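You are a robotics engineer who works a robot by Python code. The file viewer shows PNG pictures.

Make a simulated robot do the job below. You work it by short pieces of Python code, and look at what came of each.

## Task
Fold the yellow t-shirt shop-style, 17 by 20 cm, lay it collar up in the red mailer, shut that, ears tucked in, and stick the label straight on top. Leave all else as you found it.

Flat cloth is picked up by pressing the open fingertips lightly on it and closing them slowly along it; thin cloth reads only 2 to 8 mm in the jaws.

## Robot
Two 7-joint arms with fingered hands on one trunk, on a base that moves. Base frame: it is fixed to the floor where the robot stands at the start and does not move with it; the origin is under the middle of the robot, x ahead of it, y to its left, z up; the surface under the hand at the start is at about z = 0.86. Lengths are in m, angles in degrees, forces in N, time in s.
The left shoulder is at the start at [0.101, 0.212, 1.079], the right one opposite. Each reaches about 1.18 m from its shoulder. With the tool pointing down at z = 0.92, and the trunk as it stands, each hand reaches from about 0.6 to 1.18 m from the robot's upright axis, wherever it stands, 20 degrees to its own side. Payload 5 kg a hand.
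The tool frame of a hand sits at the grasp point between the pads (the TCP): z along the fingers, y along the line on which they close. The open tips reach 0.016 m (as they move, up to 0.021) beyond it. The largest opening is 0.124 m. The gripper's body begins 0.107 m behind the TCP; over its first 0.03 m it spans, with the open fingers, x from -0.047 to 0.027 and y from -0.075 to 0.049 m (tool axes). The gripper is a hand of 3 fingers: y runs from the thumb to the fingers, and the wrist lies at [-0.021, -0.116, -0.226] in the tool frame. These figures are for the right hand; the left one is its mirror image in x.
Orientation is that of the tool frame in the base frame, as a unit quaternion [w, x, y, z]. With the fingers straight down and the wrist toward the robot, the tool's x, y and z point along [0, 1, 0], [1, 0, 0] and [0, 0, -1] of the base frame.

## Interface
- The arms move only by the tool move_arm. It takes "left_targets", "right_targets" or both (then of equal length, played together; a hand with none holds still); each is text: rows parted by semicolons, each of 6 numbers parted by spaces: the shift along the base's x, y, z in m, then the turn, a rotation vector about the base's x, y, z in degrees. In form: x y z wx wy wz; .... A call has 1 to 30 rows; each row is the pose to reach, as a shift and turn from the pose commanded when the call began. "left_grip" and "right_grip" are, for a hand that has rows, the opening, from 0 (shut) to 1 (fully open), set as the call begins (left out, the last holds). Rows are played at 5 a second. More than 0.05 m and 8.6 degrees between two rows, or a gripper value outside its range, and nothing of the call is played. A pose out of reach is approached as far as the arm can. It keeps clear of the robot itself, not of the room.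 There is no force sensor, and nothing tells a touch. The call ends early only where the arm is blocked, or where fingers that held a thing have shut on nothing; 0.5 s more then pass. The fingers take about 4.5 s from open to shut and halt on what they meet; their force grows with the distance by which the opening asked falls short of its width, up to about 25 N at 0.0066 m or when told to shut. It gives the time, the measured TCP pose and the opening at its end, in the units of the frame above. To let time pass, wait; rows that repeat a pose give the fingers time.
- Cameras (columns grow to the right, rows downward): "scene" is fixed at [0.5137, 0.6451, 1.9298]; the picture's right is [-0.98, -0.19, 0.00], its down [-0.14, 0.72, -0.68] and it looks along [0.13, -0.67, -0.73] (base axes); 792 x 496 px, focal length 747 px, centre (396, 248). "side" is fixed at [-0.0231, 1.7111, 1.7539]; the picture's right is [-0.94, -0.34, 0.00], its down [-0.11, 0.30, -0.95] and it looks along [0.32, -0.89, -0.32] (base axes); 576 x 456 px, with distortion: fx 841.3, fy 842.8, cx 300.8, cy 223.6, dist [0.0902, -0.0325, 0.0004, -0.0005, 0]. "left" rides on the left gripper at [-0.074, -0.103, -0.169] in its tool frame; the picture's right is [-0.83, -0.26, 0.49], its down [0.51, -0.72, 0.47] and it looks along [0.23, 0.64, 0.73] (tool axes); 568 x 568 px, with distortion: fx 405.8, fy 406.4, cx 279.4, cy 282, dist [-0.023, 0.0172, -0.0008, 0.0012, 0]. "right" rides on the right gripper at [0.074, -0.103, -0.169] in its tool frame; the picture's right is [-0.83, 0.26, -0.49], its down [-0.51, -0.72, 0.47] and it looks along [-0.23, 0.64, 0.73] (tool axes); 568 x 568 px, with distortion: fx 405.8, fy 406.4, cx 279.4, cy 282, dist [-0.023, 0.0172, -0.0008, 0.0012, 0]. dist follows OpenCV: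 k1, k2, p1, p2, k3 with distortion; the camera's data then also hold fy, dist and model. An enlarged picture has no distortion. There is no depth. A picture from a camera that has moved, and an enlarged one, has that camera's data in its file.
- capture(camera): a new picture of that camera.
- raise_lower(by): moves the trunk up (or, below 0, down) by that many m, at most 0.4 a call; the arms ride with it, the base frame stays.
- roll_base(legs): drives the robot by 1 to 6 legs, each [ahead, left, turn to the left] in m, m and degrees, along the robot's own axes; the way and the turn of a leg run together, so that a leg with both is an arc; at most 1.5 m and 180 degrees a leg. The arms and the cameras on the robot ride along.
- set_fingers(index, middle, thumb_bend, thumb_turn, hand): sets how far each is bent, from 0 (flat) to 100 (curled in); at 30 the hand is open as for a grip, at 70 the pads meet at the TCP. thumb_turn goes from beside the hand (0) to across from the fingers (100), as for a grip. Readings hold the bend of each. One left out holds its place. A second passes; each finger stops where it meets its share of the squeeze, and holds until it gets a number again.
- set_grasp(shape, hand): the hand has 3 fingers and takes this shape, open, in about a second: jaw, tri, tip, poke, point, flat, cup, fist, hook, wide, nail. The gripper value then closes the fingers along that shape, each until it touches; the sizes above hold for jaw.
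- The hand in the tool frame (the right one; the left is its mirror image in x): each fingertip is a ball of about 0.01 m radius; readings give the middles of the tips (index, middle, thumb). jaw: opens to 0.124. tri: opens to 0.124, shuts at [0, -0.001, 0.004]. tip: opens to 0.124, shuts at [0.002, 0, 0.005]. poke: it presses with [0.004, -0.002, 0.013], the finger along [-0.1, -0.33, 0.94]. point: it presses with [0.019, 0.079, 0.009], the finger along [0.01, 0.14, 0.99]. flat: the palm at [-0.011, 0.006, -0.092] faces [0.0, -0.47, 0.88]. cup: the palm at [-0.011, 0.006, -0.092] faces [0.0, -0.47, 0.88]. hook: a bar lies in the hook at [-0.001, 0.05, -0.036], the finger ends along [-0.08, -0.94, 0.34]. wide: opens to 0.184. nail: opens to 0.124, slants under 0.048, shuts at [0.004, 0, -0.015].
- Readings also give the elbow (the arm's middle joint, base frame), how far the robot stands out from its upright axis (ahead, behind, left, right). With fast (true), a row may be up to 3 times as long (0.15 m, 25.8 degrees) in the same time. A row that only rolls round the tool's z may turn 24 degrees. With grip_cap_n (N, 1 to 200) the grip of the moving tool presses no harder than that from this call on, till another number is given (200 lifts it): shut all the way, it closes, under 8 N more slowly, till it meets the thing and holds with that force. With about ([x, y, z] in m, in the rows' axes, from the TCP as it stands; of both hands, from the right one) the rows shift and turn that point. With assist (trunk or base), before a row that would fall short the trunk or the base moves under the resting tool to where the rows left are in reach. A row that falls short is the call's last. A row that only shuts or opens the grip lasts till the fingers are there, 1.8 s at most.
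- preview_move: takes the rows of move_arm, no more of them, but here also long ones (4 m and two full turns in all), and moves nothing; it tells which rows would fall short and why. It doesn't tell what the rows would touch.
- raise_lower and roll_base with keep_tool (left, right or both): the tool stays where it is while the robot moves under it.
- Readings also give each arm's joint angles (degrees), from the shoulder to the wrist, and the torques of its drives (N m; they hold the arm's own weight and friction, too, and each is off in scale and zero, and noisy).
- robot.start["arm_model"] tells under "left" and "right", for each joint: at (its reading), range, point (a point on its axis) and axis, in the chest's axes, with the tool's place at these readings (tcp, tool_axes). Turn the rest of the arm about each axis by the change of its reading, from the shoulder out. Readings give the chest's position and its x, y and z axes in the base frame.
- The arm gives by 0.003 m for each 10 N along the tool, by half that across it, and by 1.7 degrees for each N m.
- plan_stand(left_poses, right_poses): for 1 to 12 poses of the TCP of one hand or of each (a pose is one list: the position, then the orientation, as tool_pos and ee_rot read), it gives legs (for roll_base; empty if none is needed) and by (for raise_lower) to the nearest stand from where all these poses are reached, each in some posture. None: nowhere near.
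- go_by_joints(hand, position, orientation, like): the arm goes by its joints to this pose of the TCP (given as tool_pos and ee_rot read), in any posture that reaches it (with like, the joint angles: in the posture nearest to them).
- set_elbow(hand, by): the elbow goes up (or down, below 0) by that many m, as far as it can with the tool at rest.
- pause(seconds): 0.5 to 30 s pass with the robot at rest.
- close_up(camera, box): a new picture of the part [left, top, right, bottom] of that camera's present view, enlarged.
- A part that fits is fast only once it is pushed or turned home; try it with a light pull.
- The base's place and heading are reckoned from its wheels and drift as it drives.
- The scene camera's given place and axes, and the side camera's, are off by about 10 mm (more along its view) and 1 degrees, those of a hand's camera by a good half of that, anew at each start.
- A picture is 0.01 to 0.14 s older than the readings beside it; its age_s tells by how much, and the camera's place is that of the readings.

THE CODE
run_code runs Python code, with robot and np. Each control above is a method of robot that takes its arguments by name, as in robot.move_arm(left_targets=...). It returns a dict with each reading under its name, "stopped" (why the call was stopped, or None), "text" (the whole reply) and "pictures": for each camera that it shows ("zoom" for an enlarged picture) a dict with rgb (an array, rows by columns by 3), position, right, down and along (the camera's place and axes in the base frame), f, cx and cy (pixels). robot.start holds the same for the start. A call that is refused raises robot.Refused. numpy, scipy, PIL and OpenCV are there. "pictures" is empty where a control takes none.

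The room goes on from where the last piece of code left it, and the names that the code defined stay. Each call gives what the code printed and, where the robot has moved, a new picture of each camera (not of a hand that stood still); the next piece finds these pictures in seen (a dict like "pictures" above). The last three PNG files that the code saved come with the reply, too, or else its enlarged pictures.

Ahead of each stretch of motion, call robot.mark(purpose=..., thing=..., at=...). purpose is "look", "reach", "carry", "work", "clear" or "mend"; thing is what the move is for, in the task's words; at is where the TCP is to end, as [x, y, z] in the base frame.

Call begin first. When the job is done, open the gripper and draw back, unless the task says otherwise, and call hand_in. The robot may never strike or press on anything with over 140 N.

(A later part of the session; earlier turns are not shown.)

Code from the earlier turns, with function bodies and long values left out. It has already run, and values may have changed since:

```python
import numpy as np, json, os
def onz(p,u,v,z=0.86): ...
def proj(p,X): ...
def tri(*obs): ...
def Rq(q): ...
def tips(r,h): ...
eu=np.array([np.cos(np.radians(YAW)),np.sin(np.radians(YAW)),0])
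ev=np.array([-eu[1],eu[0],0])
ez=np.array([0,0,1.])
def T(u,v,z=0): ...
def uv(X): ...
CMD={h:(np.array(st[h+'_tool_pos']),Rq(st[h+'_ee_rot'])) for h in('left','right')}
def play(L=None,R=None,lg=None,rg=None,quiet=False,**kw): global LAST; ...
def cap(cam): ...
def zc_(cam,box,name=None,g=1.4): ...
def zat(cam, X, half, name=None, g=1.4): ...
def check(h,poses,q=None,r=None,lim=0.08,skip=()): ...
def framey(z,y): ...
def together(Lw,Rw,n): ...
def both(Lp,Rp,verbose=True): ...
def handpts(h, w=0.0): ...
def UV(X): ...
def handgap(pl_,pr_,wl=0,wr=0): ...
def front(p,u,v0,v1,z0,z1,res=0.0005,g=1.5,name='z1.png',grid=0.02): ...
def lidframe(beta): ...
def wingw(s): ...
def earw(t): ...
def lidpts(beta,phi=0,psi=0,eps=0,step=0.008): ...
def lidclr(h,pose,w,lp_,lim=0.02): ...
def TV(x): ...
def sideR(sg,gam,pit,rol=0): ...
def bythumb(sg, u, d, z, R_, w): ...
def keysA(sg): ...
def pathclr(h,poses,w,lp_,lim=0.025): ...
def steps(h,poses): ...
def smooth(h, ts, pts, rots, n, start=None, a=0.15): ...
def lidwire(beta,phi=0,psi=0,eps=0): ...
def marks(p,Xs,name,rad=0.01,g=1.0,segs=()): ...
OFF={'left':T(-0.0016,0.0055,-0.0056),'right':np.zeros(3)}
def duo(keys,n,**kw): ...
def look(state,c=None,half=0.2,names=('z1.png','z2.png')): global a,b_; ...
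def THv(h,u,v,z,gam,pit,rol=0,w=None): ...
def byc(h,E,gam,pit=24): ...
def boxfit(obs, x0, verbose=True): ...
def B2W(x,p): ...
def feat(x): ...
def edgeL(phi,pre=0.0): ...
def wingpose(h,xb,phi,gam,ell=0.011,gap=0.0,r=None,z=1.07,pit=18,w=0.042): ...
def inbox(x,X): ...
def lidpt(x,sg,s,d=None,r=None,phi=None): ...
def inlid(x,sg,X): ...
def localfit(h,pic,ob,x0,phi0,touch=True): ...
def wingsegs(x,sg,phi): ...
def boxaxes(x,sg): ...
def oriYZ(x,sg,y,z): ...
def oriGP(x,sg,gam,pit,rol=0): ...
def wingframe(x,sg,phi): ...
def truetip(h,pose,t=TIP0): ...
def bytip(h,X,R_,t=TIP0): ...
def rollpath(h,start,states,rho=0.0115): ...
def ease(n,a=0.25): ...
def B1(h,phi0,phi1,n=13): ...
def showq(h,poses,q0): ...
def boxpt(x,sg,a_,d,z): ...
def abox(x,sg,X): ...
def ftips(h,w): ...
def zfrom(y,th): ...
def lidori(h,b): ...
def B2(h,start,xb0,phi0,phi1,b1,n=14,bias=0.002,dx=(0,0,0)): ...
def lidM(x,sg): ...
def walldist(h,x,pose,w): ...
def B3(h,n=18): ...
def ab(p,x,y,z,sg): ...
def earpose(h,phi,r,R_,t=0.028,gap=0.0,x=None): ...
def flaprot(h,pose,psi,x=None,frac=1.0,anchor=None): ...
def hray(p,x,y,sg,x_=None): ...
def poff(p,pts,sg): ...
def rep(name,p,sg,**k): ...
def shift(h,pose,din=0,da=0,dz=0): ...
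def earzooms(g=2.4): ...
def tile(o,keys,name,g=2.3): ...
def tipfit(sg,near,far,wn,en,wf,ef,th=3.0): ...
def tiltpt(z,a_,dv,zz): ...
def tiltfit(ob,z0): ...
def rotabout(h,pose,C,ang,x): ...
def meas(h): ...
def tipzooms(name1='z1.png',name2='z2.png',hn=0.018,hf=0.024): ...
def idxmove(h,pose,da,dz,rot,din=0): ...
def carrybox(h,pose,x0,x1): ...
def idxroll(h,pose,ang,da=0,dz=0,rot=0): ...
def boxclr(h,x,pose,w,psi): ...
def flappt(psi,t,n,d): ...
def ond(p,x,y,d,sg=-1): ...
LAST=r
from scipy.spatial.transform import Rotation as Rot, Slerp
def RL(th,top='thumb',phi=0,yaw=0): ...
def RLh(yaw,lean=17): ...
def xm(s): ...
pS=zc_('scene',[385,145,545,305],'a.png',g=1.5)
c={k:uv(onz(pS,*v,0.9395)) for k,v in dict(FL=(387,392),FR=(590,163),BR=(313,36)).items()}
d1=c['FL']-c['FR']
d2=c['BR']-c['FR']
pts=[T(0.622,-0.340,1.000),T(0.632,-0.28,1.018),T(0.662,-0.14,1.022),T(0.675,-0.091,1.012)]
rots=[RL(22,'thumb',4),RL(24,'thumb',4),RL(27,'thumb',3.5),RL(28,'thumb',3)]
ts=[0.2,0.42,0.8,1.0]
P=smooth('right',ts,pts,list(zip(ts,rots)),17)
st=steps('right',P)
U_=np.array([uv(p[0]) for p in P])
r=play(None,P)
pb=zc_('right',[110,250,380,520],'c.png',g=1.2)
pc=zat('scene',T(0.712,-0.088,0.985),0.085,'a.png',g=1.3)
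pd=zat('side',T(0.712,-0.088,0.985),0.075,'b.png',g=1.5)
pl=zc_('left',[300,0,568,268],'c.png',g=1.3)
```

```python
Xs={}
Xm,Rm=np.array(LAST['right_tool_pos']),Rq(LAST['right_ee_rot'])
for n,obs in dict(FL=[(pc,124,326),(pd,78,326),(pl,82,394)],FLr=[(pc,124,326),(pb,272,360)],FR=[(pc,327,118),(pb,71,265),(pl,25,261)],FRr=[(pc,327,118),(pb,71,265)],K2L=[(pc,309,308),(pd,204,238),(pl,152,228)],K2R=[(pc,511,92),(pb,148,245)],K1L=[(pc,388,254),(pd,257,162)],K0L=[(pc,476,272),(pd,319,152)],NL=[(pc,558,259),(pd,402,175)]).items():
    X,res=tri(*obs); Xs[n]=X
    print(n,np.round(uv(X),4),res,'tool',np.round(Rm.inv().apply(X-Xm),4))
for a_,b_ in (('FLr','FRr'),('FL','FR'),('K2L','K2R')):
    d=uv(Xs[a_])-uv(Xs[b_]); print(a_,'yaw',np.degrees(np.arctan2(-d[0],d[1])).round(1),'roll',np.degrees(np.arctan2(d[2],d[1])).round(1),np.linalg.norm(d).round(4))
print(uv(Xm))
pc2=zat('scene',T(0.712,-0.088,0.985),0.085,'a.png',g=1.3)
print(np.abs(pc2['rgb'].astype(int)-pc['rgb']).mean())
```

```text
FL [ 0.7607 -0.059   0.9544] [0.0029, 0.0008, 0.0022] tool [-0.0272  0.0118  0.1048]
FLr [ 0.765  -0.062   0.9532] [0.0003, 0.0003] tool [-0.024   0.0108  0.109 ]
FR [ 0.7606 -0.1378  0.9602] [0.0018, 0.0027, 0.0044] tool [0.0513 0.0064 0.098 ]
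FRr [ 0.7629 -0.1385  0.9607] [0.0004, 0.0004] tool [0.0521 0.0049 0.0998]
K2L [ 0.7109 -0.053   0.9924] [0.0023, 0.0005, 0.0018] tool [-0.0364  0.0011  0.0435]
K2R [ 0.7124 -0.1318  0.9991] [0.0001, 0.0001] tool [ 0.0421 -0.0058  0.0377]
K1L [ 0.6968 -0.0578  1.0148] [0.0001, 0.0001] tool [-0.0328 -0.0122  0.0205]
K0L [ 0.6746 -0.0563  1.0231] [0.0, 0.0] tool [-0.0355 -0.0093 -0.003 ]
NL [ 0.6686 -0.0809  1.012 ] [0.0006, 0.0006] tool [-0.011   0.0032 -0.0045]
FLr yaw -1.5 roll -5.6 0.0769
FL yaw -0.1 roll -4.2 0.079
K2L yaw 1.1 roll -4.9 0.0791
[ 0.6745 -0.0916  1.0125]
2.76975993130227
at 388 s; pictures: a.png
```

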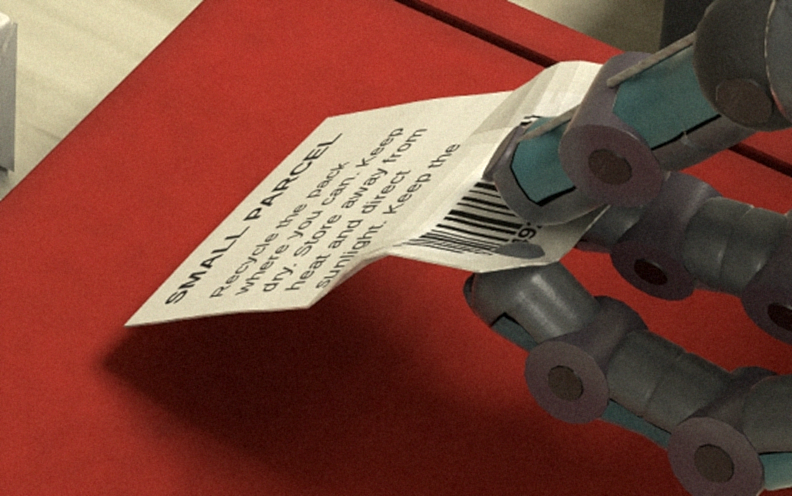

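```python
pb=zc_('right',[130,335,320,435],'a.png',g=1.5)
pl=zc_('left',[300,40,450,195],'b.png',g=1.0)
print(pb['rgb'].shape,pl['rgb'].shape)
K=[Xs[k] for k in ('FLr','FRr','K2L','K2R')]
print(np.round(proj(pb,K)),np.round(proj(pl,K)))
```

```text
(568, 568, 3) (568, 568, 3)
[[326. 393.]
 [ 41. 257.]
 [502. 395.]
 [149. 230.]] [[122. 544.]
 [ 23. 310.]
 [261. 247.]
 [107.  23.]]
at 388 s; pictures: a.png, b.png
```

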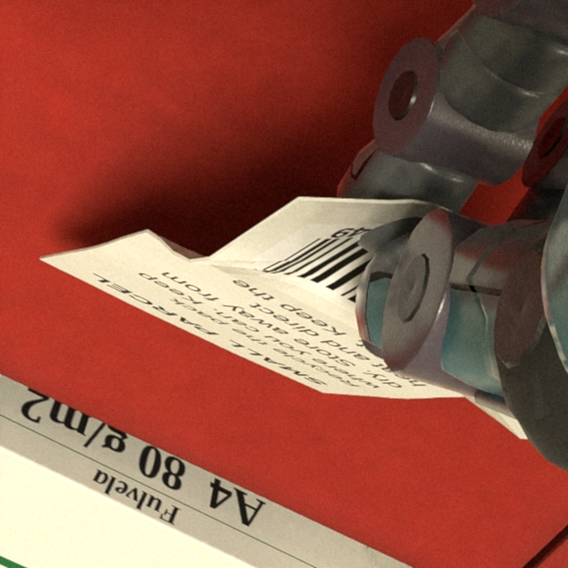

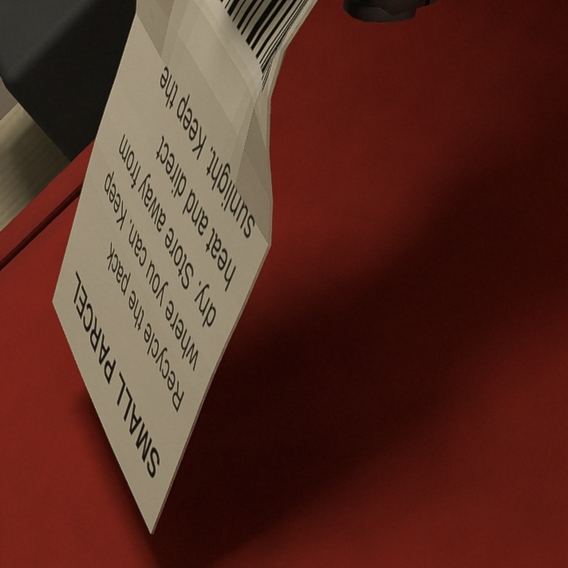

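```python
from scipy.optimize import least_squares
LW_,LLn=0.0762,0.1143
def labpts(x):
    # x: far-edge centre (u,v,z), yaw, pitch, roll (deg), sL, sR
    Rr=Rot.from_euler('ZYX',x[3:6],degrees=True)
    loc=dict(FL=(0,LW_/2,0),FR=(0,-LW_/2,0),KL=(-x[6],LW_/2,0),KR=(-x[7],-LW_/2,0),NL=(-LLn,LW_/2,0),NR=(-LLn,-LW_/2,0))
    return {k:T(*(np.array(x[:3])+Rr.apply(v))) for k,v in loc.items()}
def labfit(obs,x0,free_cams):
    def f(x):
        Pn=labpts(x[:8]); res=[]
        for p,k,px,py in obs:
            i=[j for j,c in enumerate(free_cams) if c is p]
            off=x[8+3*i[0]:11+3*i[0]] if i else 0
            dist=np.linalg.norm(Pn[k]-np.array(p['position']))
            res+=list((proj(p,Pn[k]+off)[0]-[px,py])*dist/p['f']*1000/0.4)
        res+=list(x[8:]/0.004)+[(x[6]-x0[6])/0.02,(x[7]-x0[7])/0.02]
        return np.array(res)
    s=least_squares(f,np.r_[x0,np.zeros(3*len(free_cams))],x_scale=np.r_[[.01]*3,[1]*3,[.01]*2,[.01]*3*len(free_cams)])
    cov=np.linalg.inv(s.jac.T@s.jac)
    print(np.round(s.x[:8],4),'sd',np.round(np.sqrt(np.diag(cov))[3:6],2),'off',np.round(s.x[8:],4),'res',np.round(s.fun[:2*len(obs)]*0.4,1))
    return s.x[:8]
obs=[(pc,'FL',124,326),(pc,'FR',327,118),(pc,'KL',309,308),(pc,'KR',511,92),(pd,'FL',78,326),(pd,'KL',204,238),(pb,'FL',325,393),(pb,'FR',40,259),(pb,'KR',149,230),(pl,'FL',151,534),(pl,'FR',53,301),(pl,'KL',270,243)]
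xl=labfit(obs,[0.763,-0.1,0.957,-5,36,0,0.064,0.064],[pb,pl,pd])
Pn=labpts(xl)
for k,v in Pn.items(): print(k,np.round(uv(v),4),np.round(Rm.inv().apply(v-Xm),4))
```

```text
[ 0.7643 -0.1012  0.9554 -7.0114 37.2463 -7.8843  0.0645  0.0634] sd [0.34 0.23 0.32] off [-0.0012  0.0011  0.0031 -0.0058 -0.0002 -0.0039 -0.0005 -0.0006 -0.0005] res [-0.1  0.1  0.1  0.2 -0.2 -0.3  0.2  0.  -0.3  0.1  0.3 -0.1 -0.1  0.1  0.3 -0.2 -0.3  0.1 -0.1 -0.1 -0.4 -0.1  0.4  0.3]
FL [ 0.7658 -0.0634  0.9513] [-0.0225  0.0122  0.1106]
FR [ 0.7629 -0.1391  0.9596] [0.0527 0.0059 0.1002]
KL [ 0.7149 -0.0571  0.9903] [-0.0321  0.0011  0.0478]
KR [ 0.7128 -0.1329  0.998 ] [ 0.0433 -0.005   0.0385]
NL [ 0.6755 -0.0523  1.0205] [-0.0395 -0.0074 -0.0008]
NR [ 0.6726 -0.128   1.0288] [ 0.0358 -0.0137 -0.0111]
at 388 s; pictures: none, as the robot has not moved
```

```python
TV=Rot.from_matrix(np.c_[eu,ev,ez])
def handfor(xl,xt,base=None):
    base=base or CMD['right']
    dR=TV*Rot.from_euler('ZYX',xt[3:6],degrees=True)*Rot.from_euler('ZYX',xl[3:6],degrees=True).inv()*TV.inv()
    return (T(*xt[:3])+dR.apply(base[0]-T(*xl[:3])),dR*base[1])
xt=np.array([0.7747,-0.0868,0.9445,0.25,34,0])
Pt=handfor(xl,xt)
P=smooth('right',[1.0],[Pt[0]],[(1.0,Pt[1])],7)
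print(steps('right',P),check('right',P,skip=('lid','lid2','label')),np.round(uv(Pt[0]),4))
print(np.round(TV.inv().apply(Pt[1].as_matrix().T),3))
robot.mark(purpose='carry',thing='label, square over the lid',at=[float(x) for x in P[-1][0]])
r=play(None,P)
print(LAST['right_fingertips'],LAST['right_bend'],r['stopped'])
pc=zat('scene',T(0.72,-0.088,0.972),0.085,'a.png',g=1.3)
pd=zat('side',T(0.72,-0.088,0.972),0.075,'b.png',g=1.5)
pl=zc_('left',[285,45,465,225],'c.png',g=1.0)
pb=zc_('right',[130,335,320,435],None,g=1.5)
```

```text
right q [ 119.   34.  -67.  111.   66.  -93. -112.] err 0.000 margin 14 (J6) {'box': (0.011, 'finger')}
(np.float64(0.003), np.float64(1.3)) [ 119.3774   33.6894  -66.6039  111.3957   66.2616  -93.1497 -111.9439] [ 0.6817 -0.0866  0.9959]
[[ 0.097 -0.987 -0.128]
 [-0.415  0.077 -0.907]
 [ 0.905  0.141 -0.402]]
right t=390.4 [ 0.5817 -0.3638  0.997 ] err mm [-1.4 -0.2  1.1] deg [-0.1 -0.5 -0.1] w 0.0 elbow uv [ 0.39 -0.5   1.04] q [119.2, 33.9, -66.4, 111.9, 65.9, -93.0, -111.8]
[[0.0089, 0.0051, 0.0044], [-0.0164, 0.0064, 0.006], [-0.0003, -0.0087, 0.003]] [70.0, 71.0, 70.0, 100.0] None
at 390 s; pictures: scene, right, side, a.png, b.png, c.png
```

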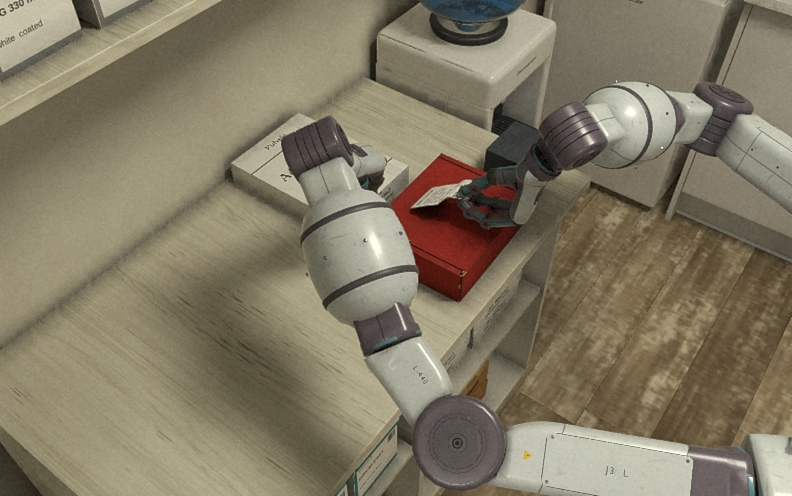

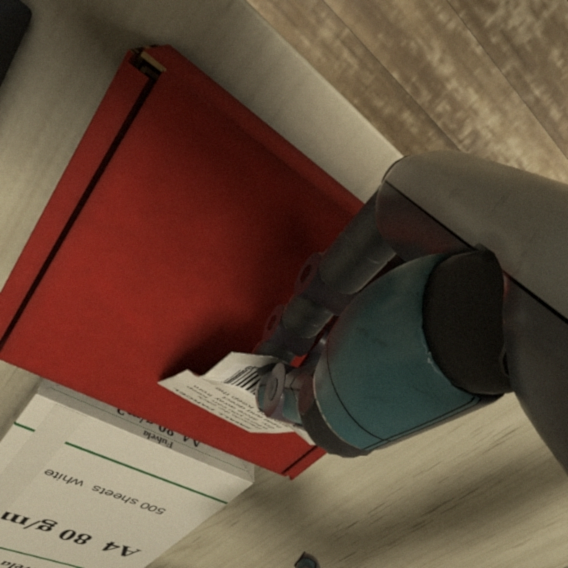

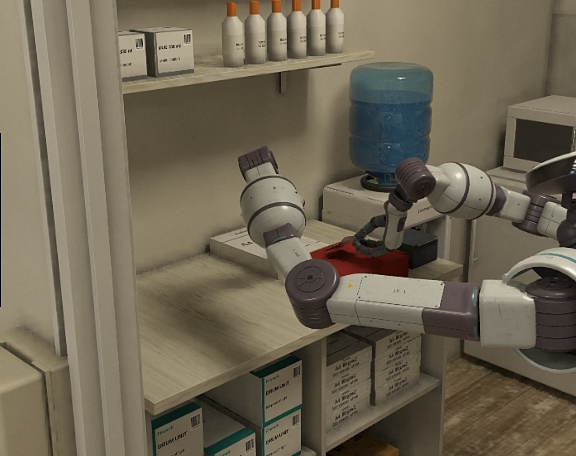

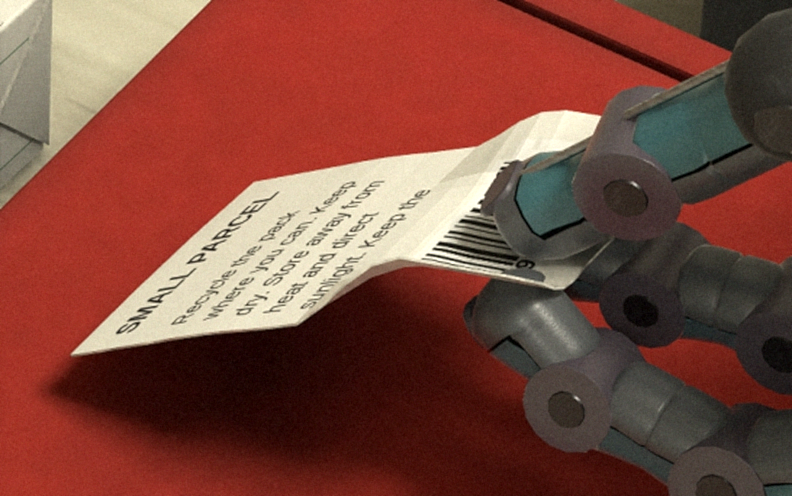

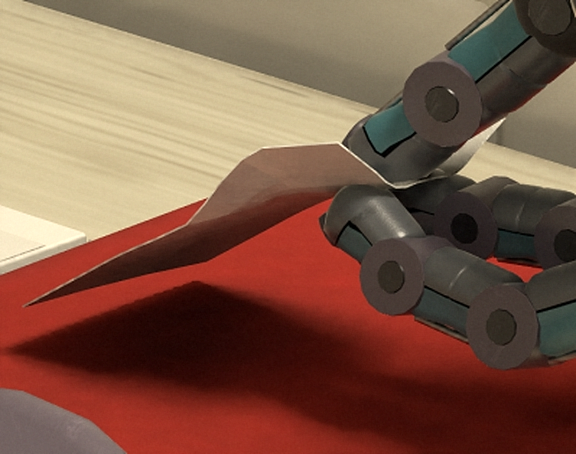

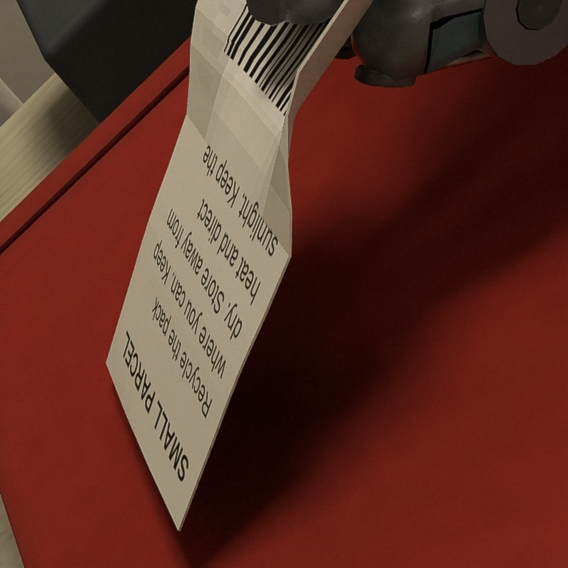

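```python
pb=zc_('right',[135,335,325,445],'a.png',g=1.5)
obs=[(pc,'FL',71,355),(pc,'FR',254,182),(pc,'KL',298,326),(pc,'KR',478,147),(pd,'FL',22,307),(pd,'KL',187,224),(pl,'FL',179,531),(pl,'FR',106,364),(pl,'KL',292,256),(pl,'KR',186,116)]
xl=labfit(obs,[0.775,-0.088,0.95,0,30,0,0.064,0.064],[pl,pd])
Pn=labpts(xl); Xm,Rm=np.array(LAST['right_tool_pos']),Rq(LAST['right_ee_rot'])
for k,v in Pn.items(): print(k,np.round(uv(v),4),np.round(Rm.inv().apply(v-Xm),4),np.round(proj(pb,v)))
```

```text
[ 0.7741 -0.0771  0.9463  6.3199 33.0222  6.4782  0.0644  0.0639] sd [0.47 0.29 0.46] off [-0.0056  0.0005 -0.0034  0.0003 -0.0002  0.0005] res [ 0.1  0.2  0.   0.2  0.1 -0.4 -0.1  0.1 -0.   0.   0.   0.   0.   0.  -0.3 -0.1  0.1  0.2  0.2 -0.1]
FL [ 0.7722 -0.0392  0.9499] [-0.0326  0.0094  0.1086] [[340. 398.]]
FR [ 0.7759 -0.1149  0.9427] [0.0434 0.0084 0.1041] [[ 63. 252.]]
KL [ 0.7186 -0.0451  0.985 ] [-0.0365 -0.0012  0.0453] [[479. 392.]]
KR [ 0.7227 -0.1208  0.9775] [ 0.0396 -0.0021  0.0413] [[149. 210.]]
NL [ 0.677  -0.0497  1.0122] [-0.0395 -0.0094 -0.0039] [[637. 384.]]
NR [ 0.6806 -0.1255  1.005 ] [ 0.0365 -0.0104 -0.0084] [[252. 160.]]
at 390 s; pictures: a.png
```

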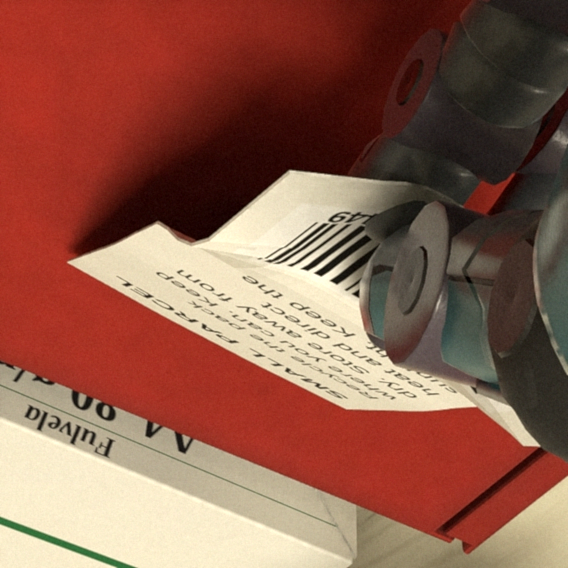

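```python
xt=np.array([0.7747,-0.0868,0.9415,0.25,34,0])
Pt=handfor(xl,xt)
P=smooth('right',[1.0],[Pt[0]],[(1.0,Pt[1])],6)
print(steps('right',P),check('right',P,skip=('lid','lid2','label')),np.round(uv(Pt[0]),4))
print(np.round(TV.inv().apply(Pt[1].as_matrix().T),3))
robot.mark(purpose='carry',thing='label, far edge onto the lid',at=[float(x) for x in P[-1][0]])
r=play(None,P)
print(LAST['right_fingertips'],LAST['right_bend'],r['stopped'])
pc=zat('scene',T(0.72,-0.088,0.972),0.085,'a.png',g=1.3)
pd=zat('side',T(0.72,-0.088,0.972),0.075,'b.png',g=1.5)
pl=zc_('left',[285,45,465,225],'c.png',g=1.0)
```

```text
right q [ 121.   31.  -69.  110.   65.  -98. -111.] err 0.000 margin 16 (J6) {'box': (0.009, 'finger')}
(np.float64(0.001), np.float64(1.2)) [ 121.2276   31.338   -69.1339  109.8051   65.0553  -98.0021 -110.6245] [ 0.6827 -0.0876  0.9926]
[[ 0.053 -0.998 -0.034]
 [-0.423  0.008 -0.906]
 [ 0.904  0.063 -0.422]]
right t=392.0 [ 0.5826 -0.3649  0.9933] err mm [-1.  -0.   0.7] deg [ 0.1 -0.3 -0. ] w 0.0 elbow uv [ 0.41 -0.49  1.06] q [121.8, 31.7, -69.7, 110.1, 65.3, -97.4, -110.1]
[[0.0089, 0.0051, 0.0044], [-0.0144, 0.0071, 0.0054], [-0.0003, -0.0087, 0.003]] [70.0, 70.0, 70.0, 100.0] None
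at 392 s; pictures: scene, right, side, a.png, b.png, c.png
```

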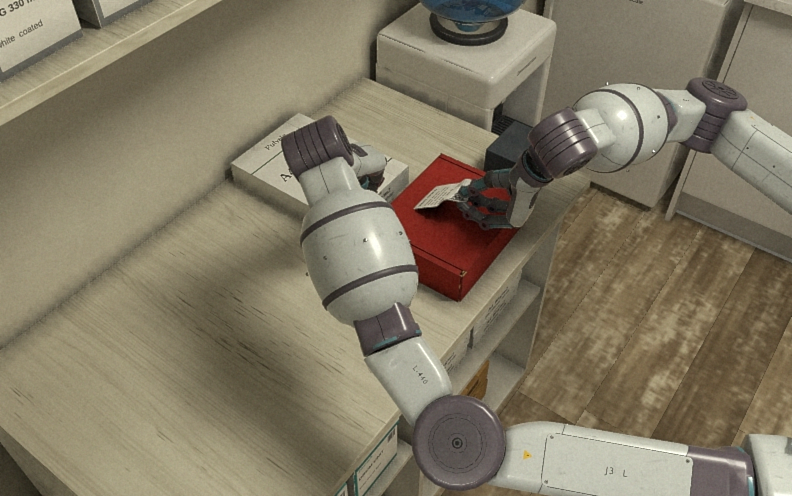

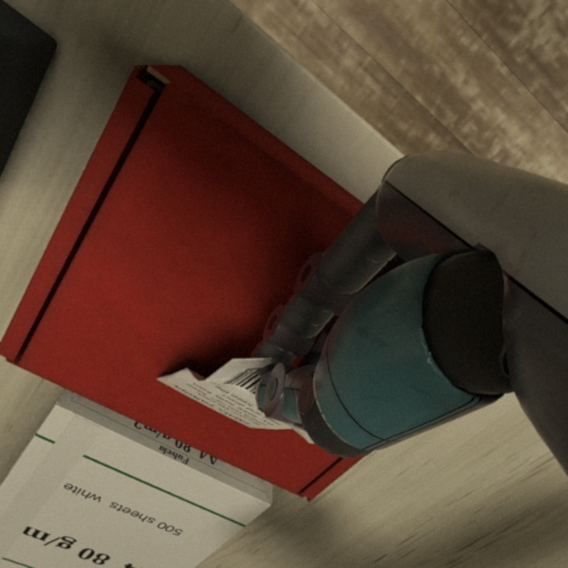

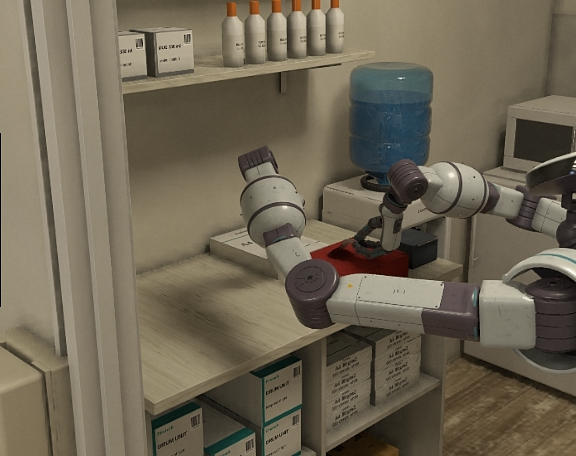

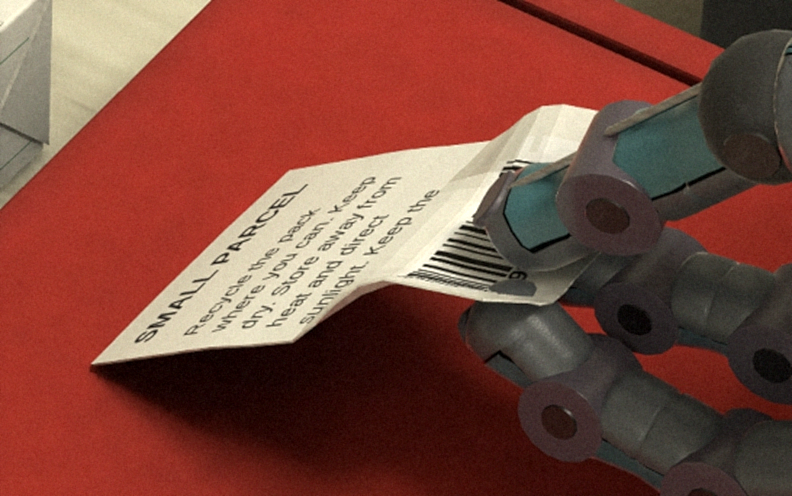

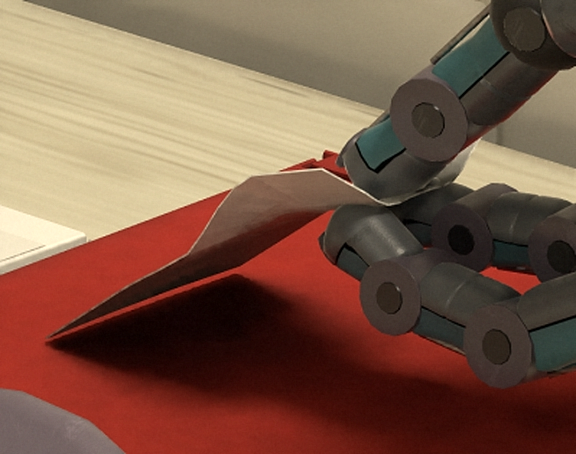

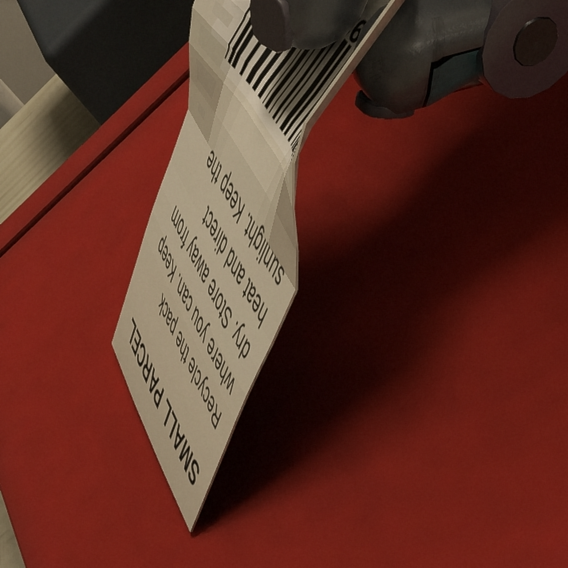

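```python
obs=[(pc,'FL',90,366),(pc,'FR',289,171),(pc,'KL',295,344),(pc,'KR',487,142),(pd,'FL',45,341),(pd,'KL',187,254),(pl,'FL',191,532),(pl,'FR',111,344),(pl,'KL',298,291),(pl,'KR',188,109)]
xl=labfit(obs,[0.775,-0.088,0.943,0,33,0,0.064,0.064],[pl,pd])
Pn=labpts(xl); Xm,Rm=np.array(LAST['right_tool_pos']),Rq(LAST['right_ee_rot'])
for k,v in Pn.items(): print(k,np.round(uv(v),4),np.round(Rm.inv().apply(v-Xm),4))
```

```text
[ 0.7748 -0.0889  0.937  -1.4484 35.9258 -1.8642  0.0649  0.0641] sd [0.58 0.29 0.57] off [-0.0061  0.0014 -0.0023  0.0003 -0.0005  0.001 ] res [ 0.2  0.2 -0.1  0.2 -0.5 -0.3  0.4 -0.  -0.1 -0.   0.1  0.  -0.   0.2 -0.2 -0.3  0.2 -0.1 -0.1  0.2]
FL [ 0.775  -0.0508  0.936 ] [-0.0301  0.0134  0.1108]
FR [ 0.7745 -0.127   0.938 ] [0.0458 0.0108 0.1047]
KL [ 0.7225 -0.0495  0.9741] [-0.0356  0.0009  0.0474]
KR [ 0.7227 -0.1257  0.9756] [ 0.0404 -0.0015  0.0421]
NL [ 0.6825 -0.0485  1.003 ] [-0.0398 -0.0086 -0.0009]
NR [ 0.682  -0.1246  1.0051] [ 0.0361 -0.0112 -0.007 ]
at 392 s; pictures: none, as the robot has not moved
```

```python
ftl=np.array(LAST['left_fingertips']); print(ftl)
tM=(ftl[0]+ftl[2])/2; kk=-(ftl[0][0]-ftl[2][0])/(ftl[0][1]-ftl[2][1]); print(tM,kk)
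def RLh(yaw,lean=8):
    a=np.radians(yaw); U=np.cos(a)*eu+np.sin(a)*ev; V=-np.sin(a)*eu+np.cos(a)*ev; t=np.radians(lean)
    z=np.sin(t)*U-np.cos(t)*ez; x=np.cos(t)*U+np.sin(t)*ez
    return framey(z,-V+kk*x)
Rl=RLh(0.25)
sl=Slerp([0,1],Rot.concatenate([CMD['left'][1],Rl]))
Lw=[bytip('left',T(0.800,0.0,1.0),sl(0.45),tM),bytip('left',T(0.777,-0.072,0.982),sl(0.9),tM),bytip('left',T(0.771,-0.0885,0.963),Rl,tM)]
X0,R0r=CMD['right']
Rw=[(X0+s*(-0.0048*eu-0.009*ez-0.001*ev),Rot.from_rotvec(ev*np.radians(3*s))*R0r) for s in (0.33,0.67,1.0)]
Lp,Rp=together(Lw,Rw,11)
print(steps('left',Lp),steps('right',Rp))
both(Lp,Rp)
print(np.round(TV.inv().apply(Rp[-1][1].as_matrix().T),3))
for t in ftl: print(np.round(uv(truetip('left',Lp[-1],t)),4))
print(handgap(Lp[-1],Rp[-1],0.03,0.0))
hp=handpts('right',0.02); print(type(hp),len(hp))
```

```text
[[-0.0073  0.0246  0.0055]
 [ 0.0155  0.0255  0.0051]
 [ 0.0005 -0.0266  0.0041]]
[-0.0034 -0.001   0.0048] 0.15234375
(np.float64(0.027), np.float64(0.7)) (np.float64(0.001), np.float64(0.3))
left q [118.  21. -60.  73.  89. -77. -37.] err 0.000 margin 31 (J6) {'lid': (-0.02, 'hand'), 'box': (0.01, 'tip'), 'lid2': (-0.02, 'hand')}
right q [ 122.   31.  -69.  109.   68.  -98. -111.] err 0.000 margin 16 (J6) {'box': (0.001, 'finger')}
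gap (0.052, 'thumb', 'tip') clear -0.02 every row is in reach
[[ 0.051 -0.998 -0.037]
 [-0.47   0.008 -0.882]
 [ 0.881  0.063 -0.469]]
[ 0.7712 -0.1144  0.9623]
[ 0.7936 -0.1118  0.9659]
[ 0.7708 -0.0626  0.9637]
0.056
<class 'tuple'> 2
at 392 s; pictures: scene, side
```

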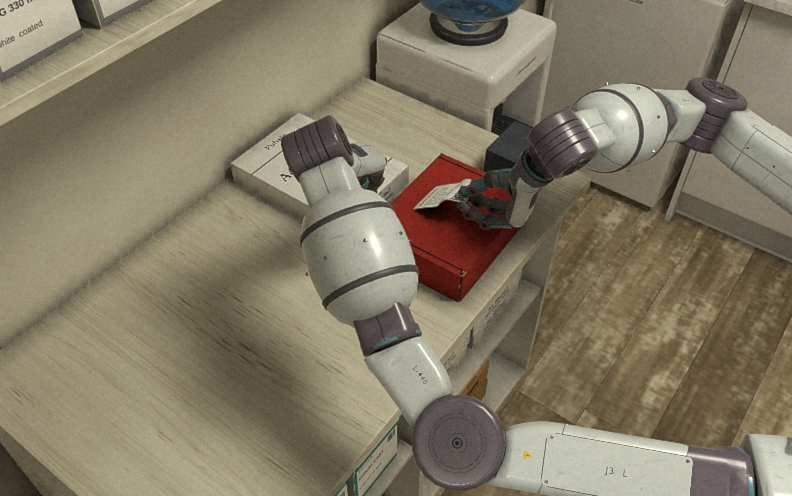

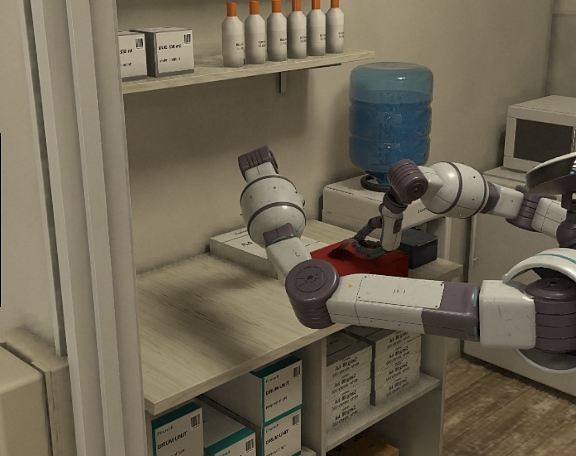

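```python
D,res=tri((pc,561,421),(pd,386,294)); print('DIP',np.round(uv(D),4),res,np.round(Rm.inv().apply(D-Xm),4))
ray_=lambda p,x,y,v0: (lambda a,b:(a+(b-a)*(v0-uv(a)[1])/(uv(b)[1]-uv(a)[1])))(onz(p,x,y,0.9),onz(p,x,y,1.0))
Pp=ray_(pd,497,346,uv(D)[1]); Pb=ray_(pd,497,388,uv(D)[1]); print('PIP',np.round(uv(Pp),4),np.round(Rm.inv().apply(Pp-Xm),4),'bottom',np.round(uv(Pb),4))
assert uv(Pb)[2]>0.955
robot.mark(purpose='reach',thing='label, hold its far edge on the lid',at=[float(x) for x in Lp[-1][0]])
r=play(Lp,Rp)
print(LAST['right_fingertips'],LAST['left_fingertips'],r['stopped'])
pd=zat('side',T(0.725,-0.088,0.965),0.08,'a.png',g=1.5)
pl=zc_('left',[215,170,515,470],'b.png',g=1.2)
pb=zc_('right',[130,310,330,460],'c.png',g=1.5)
```

```text
DIP [ 0.663  -0.0606  0.9764] [0.0004, 0.0004] [-0.0278  0.0235 -0.0082]
PIP [ 0.6259 -0.0606  0.9716] [-0.0296  0.0435 -0.0398] bottom [ 0.6256 -0.0606  0.9602]
left t=394.5 [ 0.6668 -0.3985  0.9639] err mm [0.1 0.  1.3] deg [ 0.  -0.4  0.1] w 0.0277 elbow uv [0.43 0.3  1.02] q [117.6, 21.1, -59.4, 72.9, 88.5, -77.4, -36.6]
right t=394.5 [ 0.5782 -0.364   0.9841] err mm [-0.7 -0.2  0.5] deg [ 0.2 -0.2 -0.3] w 0.0 elbow uv [ 0.41 -0.48  1.05] q [121.4, 31.5, -69.4, 109.2, 67.8, -98.3, -110.4]
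[[0.004, 0.0066, 0.0049], [-0.0153, 0.0062, 0.0052], [-0.0021, -0.0094, 0.0038]] [[-0.0073, 0.0246, 0.0055], [0.0155, 0.0255, 0.0051], [0.0005, -0.0266, 0.0041]] None
at 395 s; pictures: scene, right, left, side, a.png, b.png, c.png
```

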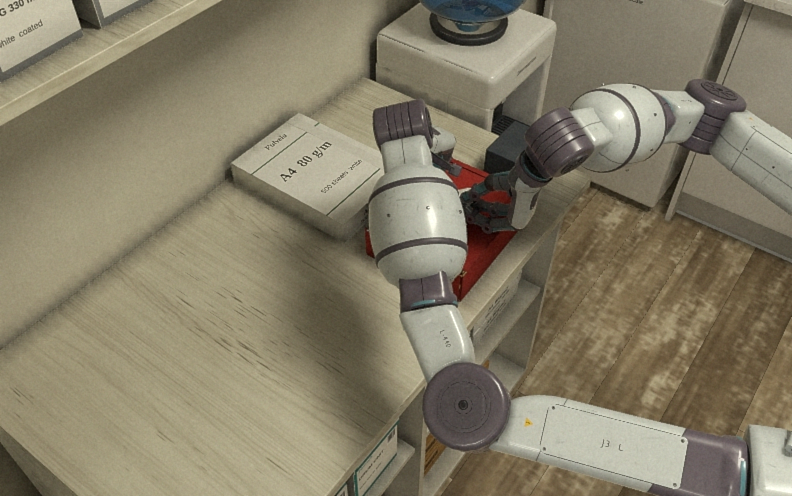

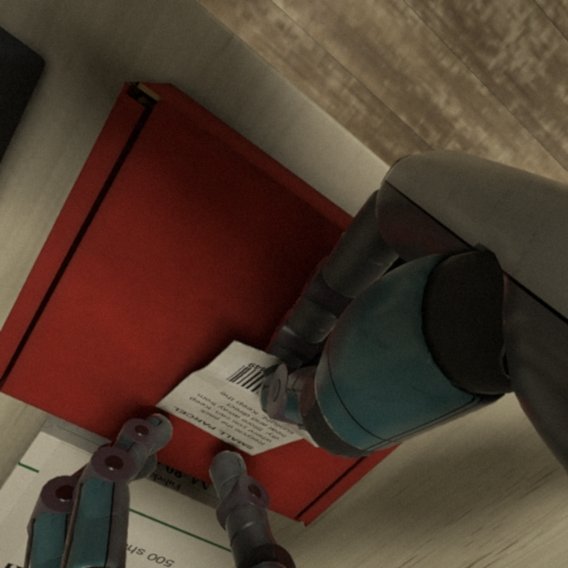

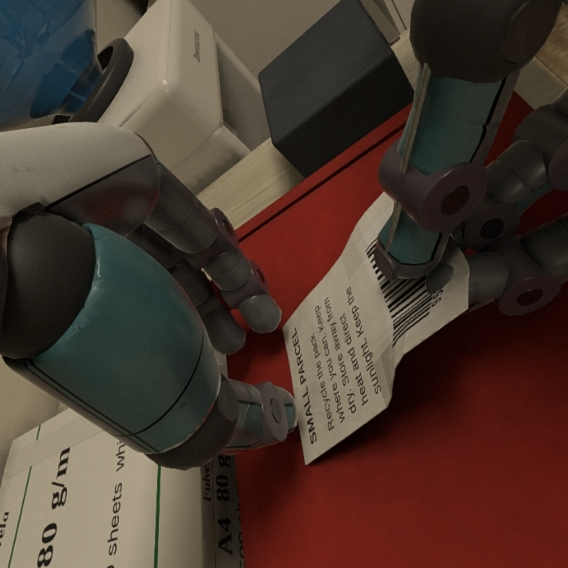

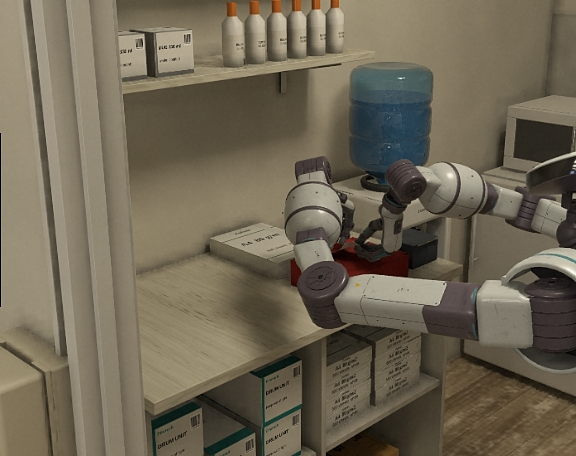

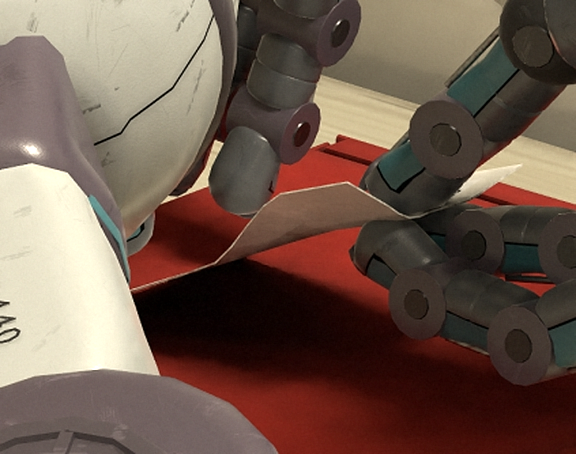

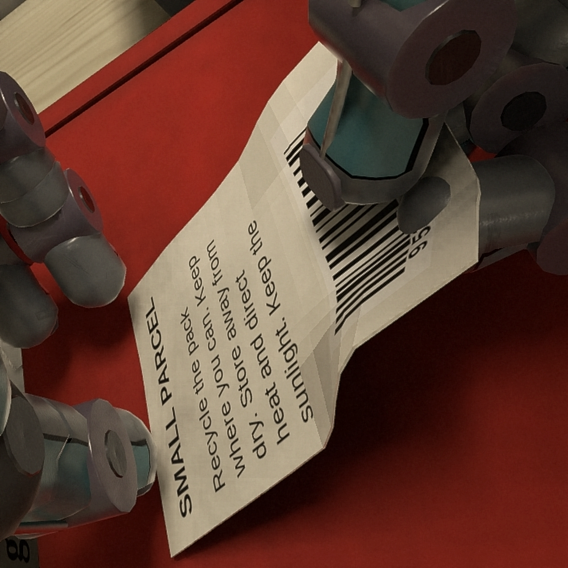

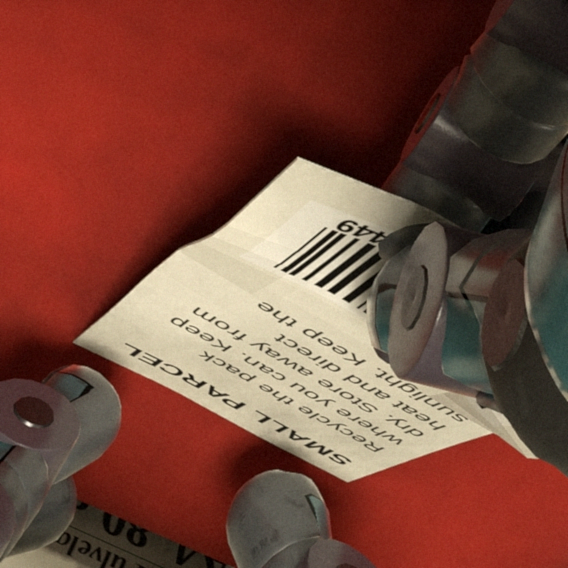

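```python
pr=seen['right']; 
def ang(p,a,b,z=0.9395):
    A,B=uv(onz(p,*a,z)),uv(onz(p,*b,z)); d=B-A
    return np.round(A[:2],4),np.round(B[:2],4),round(float((np.degrees(np.arctan2(d[1],d[0]))+45)%90-45),1),round(float(np.linalg.norm(d)),4)
pr=cap('right')
print('R label',ang(pb,(74,342),(348,481)))
print('R rear',ang(pr,(2,391),(297,520)),'slot',ang(pr,(150,104),(2,385)))
print('L label',ang(pl,(127,299),(172,558)),'slot',ang(pl,(47,131),(243,0)))
obs=[(pd,'KL',217,263),(pl,'FL',172,558),(pl,'FR',127,299),(pl,'KL',327,447),(pl,'KR',238,161),(pb,'FL',348,481),(pb,'FR',74,342),(pb,'KR',183,247)]
xl=labfit(obs,[0.775,-0.088,0.939,0,25,0,0.0645,0.064],[pl,pb])
tl=tips(LAST,'left'); print(np.round([uv(t) for t in tl],4)); print(np.round([uv(t-OFF['left']) for t in tl],4))
print(np.round(proj(pl,tl)),np.round(proj(pb,[t-OFF['left'] for t in tl])),np.round(proj(pd,[t-OFF['left'] for t in tl])))
```

```text
R label (array([ 0.7752, -0.118 ]), array([ 0.775 , -0.0404]), 0.2, 0.0776)
R rear (array([ 0.8223, -0.203 ]), array([0.8135, 0.0303]), 2.2, 0.2334) slot (array([ 0.6182, -0.2105]), array([ 0.8176, -0.2048]), 1.6, 0.1994)
L label (array([ 0.7689, -0.1166]), array([ 0.7685, -0.0426]), 0.3, 0.074) slot (array([ 0.7921, -0.2024]), array([ 0.704 , -0.2015]), -0.6, 0.0881)
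[ 0.7738 -0.0804  0.9401  2.5007 25.8282  2.0698  0.0642  0.0657] sd [0.32 0.49 0.37] off [-0.0028 -0.0003 -0.0045 -0.0001  0.0004  0.0008] res [ 0.   0.  -0.2 -0.5 -0.2  0.3  0.3  0.4  0.1 -0.2  0.1  0.1  0.2 -0.3 -0.4  0.2]
[[ 0.7698 -0.1088  0.9579]
 [ 0.7922 -0.1061  0.9615]
 [ 0.7693 -0.057   0.9594]]
[[ 0.7714 -0.1143  0.9635]
 [ 0.7938 -0.1116  0.9671]
 [ 0.7709 -0.0625  0.965 ]]
[[ 89. 303.]
 [ 23. 338.]
 [112. 487.]] [[ 70. 419.]
 [ 25. 499.]
 [274. 523.]] [[236. 176.]
 [172. 148.]
 [113. 215.]]
at 395 s; pictures: none, as the robot has not moved
```

```python
P=[bytip('left',T(u_,v_,z_),Rl,tM) for u_,v_,z_ in [(0.770,-0.085,0.9615),(0.7685,-0.081,0.958),(0.768,-0.0805,0.954),(0.768,-0.0805,0.951)]]
robot.mark(purpose='work',thing='label, press its far edge onto the lid',at=[float(x) for x in P[-1][0]])
r=play(P,None)
print(LAST['right_fingertips'],LAST['left_fingertips'],r['stopped'])
pd=zat('side',T(0.725,-0.088,0.965),0.08,'a.png',g=1.5)
pl=zc_('left',[215,170,515,470],'b.png',g=1.2)
pb=zc_('right',[130,310,330,460],'c.png',g=1.5)
```

```text
left t=395.8 [ 0.6674 -0.39    0.9539] err mm [ 0.1 -0.   3.3] deg [-0.2 -0.2  0.1] w 0.0281 elbow uv [0.43 0.31 1.02] q [116.5, 22.1, -59.1, 74.1, 88.3, -77.0, -36.8]
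[[0.0171, 0.0038, 0.0054], [-0.0142, 0.0054, 0.0043], [0.0048, -0.0092, 0.0026]] [[-0.0073, 0.0246, 0.0055], [0.0155, 0.0255, 0.0051], [0.0005, -0.0266, 0.0041]] None
at 396 s; pictures: scene, left, side, a.png, b.png, c.png
```

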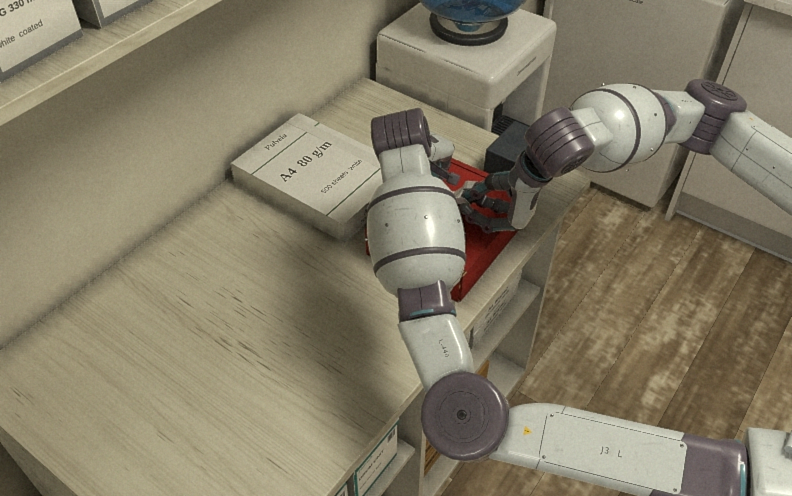

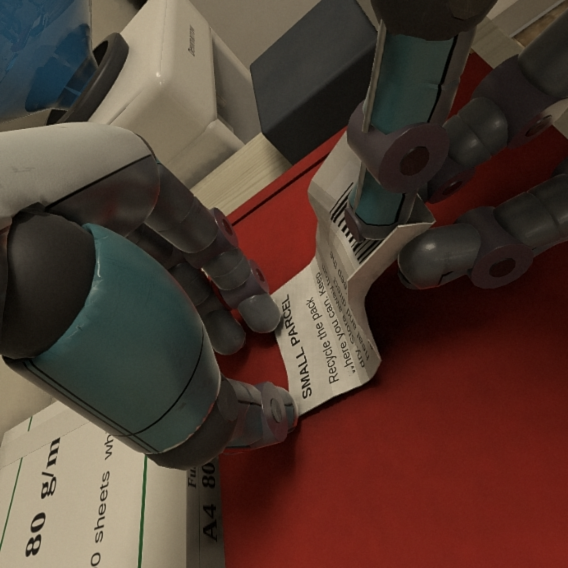

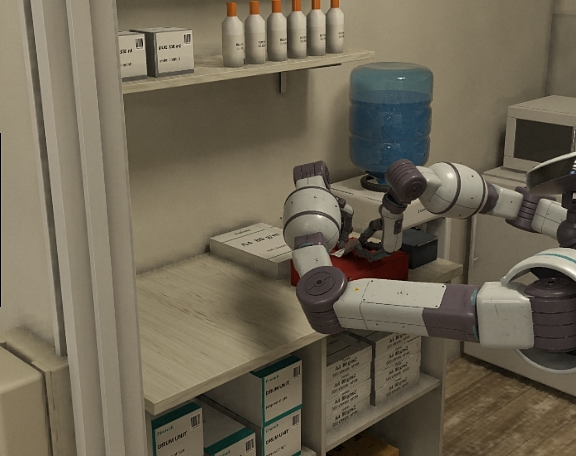

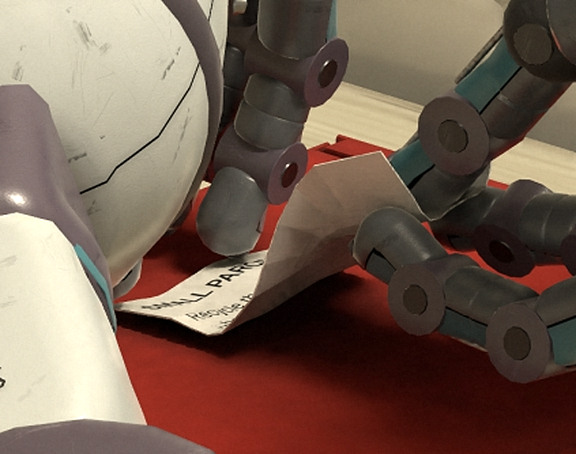

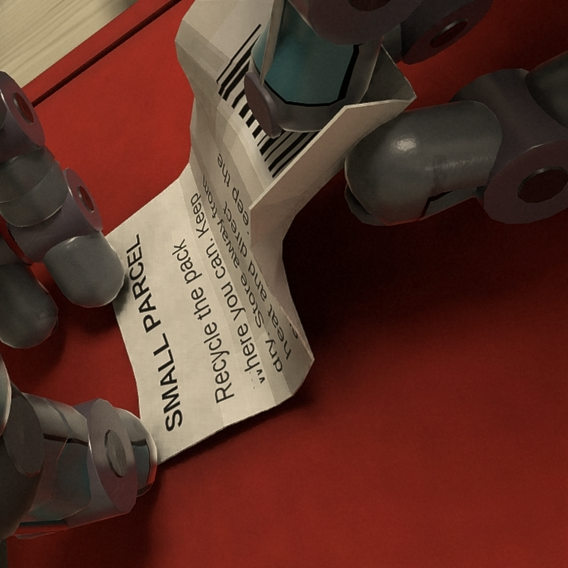

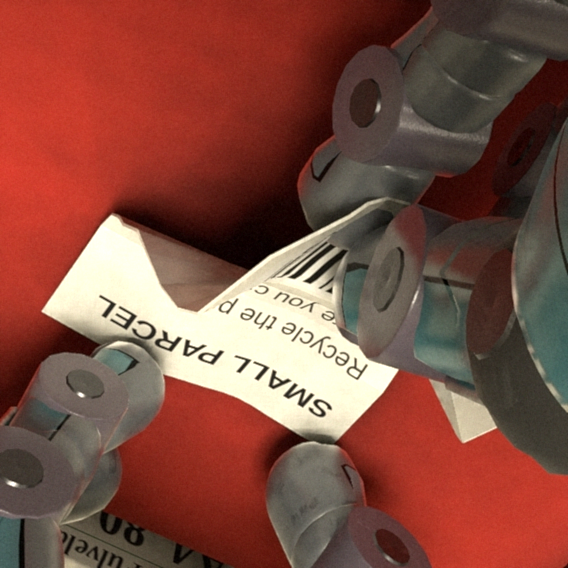

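```python
print('R far',ang(pb,(42,312),(335,441)),'R right edge',ang(pb,(42,312),(111,213)),'R left edge',ang(pb,(335,441),(396,371)))
print('L far',ang(pl,(107,233),(160,462)),'L left edge',ang(pl,(160,462),(292,396)),'L right edge',ang(pl,(107,233),(180,177)))
for n,obs in dict(FL=[(pb,335,441),(pd,114,305)],K=[(pl,292,396),(pd,208,335)]).items():
    X,res=tri(*obs); print(n,np.round(uv(X),4),res)
p5=zc_('right',[135,380,265,445],'a.png',g=1.0)
p6=zc_('left',[255,240,405,440],'b.png',g=1.2)
p7=zat('side',T(0.745,-0.075,0.955),0.045,'c.png',g=1.3)
```

```text
R far (array([ 0.7713, -0.1278]), array([ 0.7654, -0.0504]), 4.4, 0.0776) R right edge (array([ 0.7713, -0.1278]), array([ 0.7382, -0.1293]), 2.6, 0.0331) R left edge (array([ 0.7654, -0.0504]), array([ 0.7384, -0.0518]), 3.0, 0.027)
L far (array([ 0.7631, -0.127 ]), array([ 0.7581, -0.0541]), 4.0, 0.0731) L left edge (array([ 0.7581, -0.0541]), array([ 0.72  , -0.0571]), 4.4, 0.0382) L right edge (array([ 0.7631, -0.127 ]), array([ 0.7346, -0.1317]), 9.3, 0.0289)
FL [ 0.7616 -0.0528  0.9432] [0.0003, 0.0003]
K [ 0.7206 -0.0527  0.9445] [0.0035, 0.0035]
at 396 s; pictures: a.png, b.png, c.png
```

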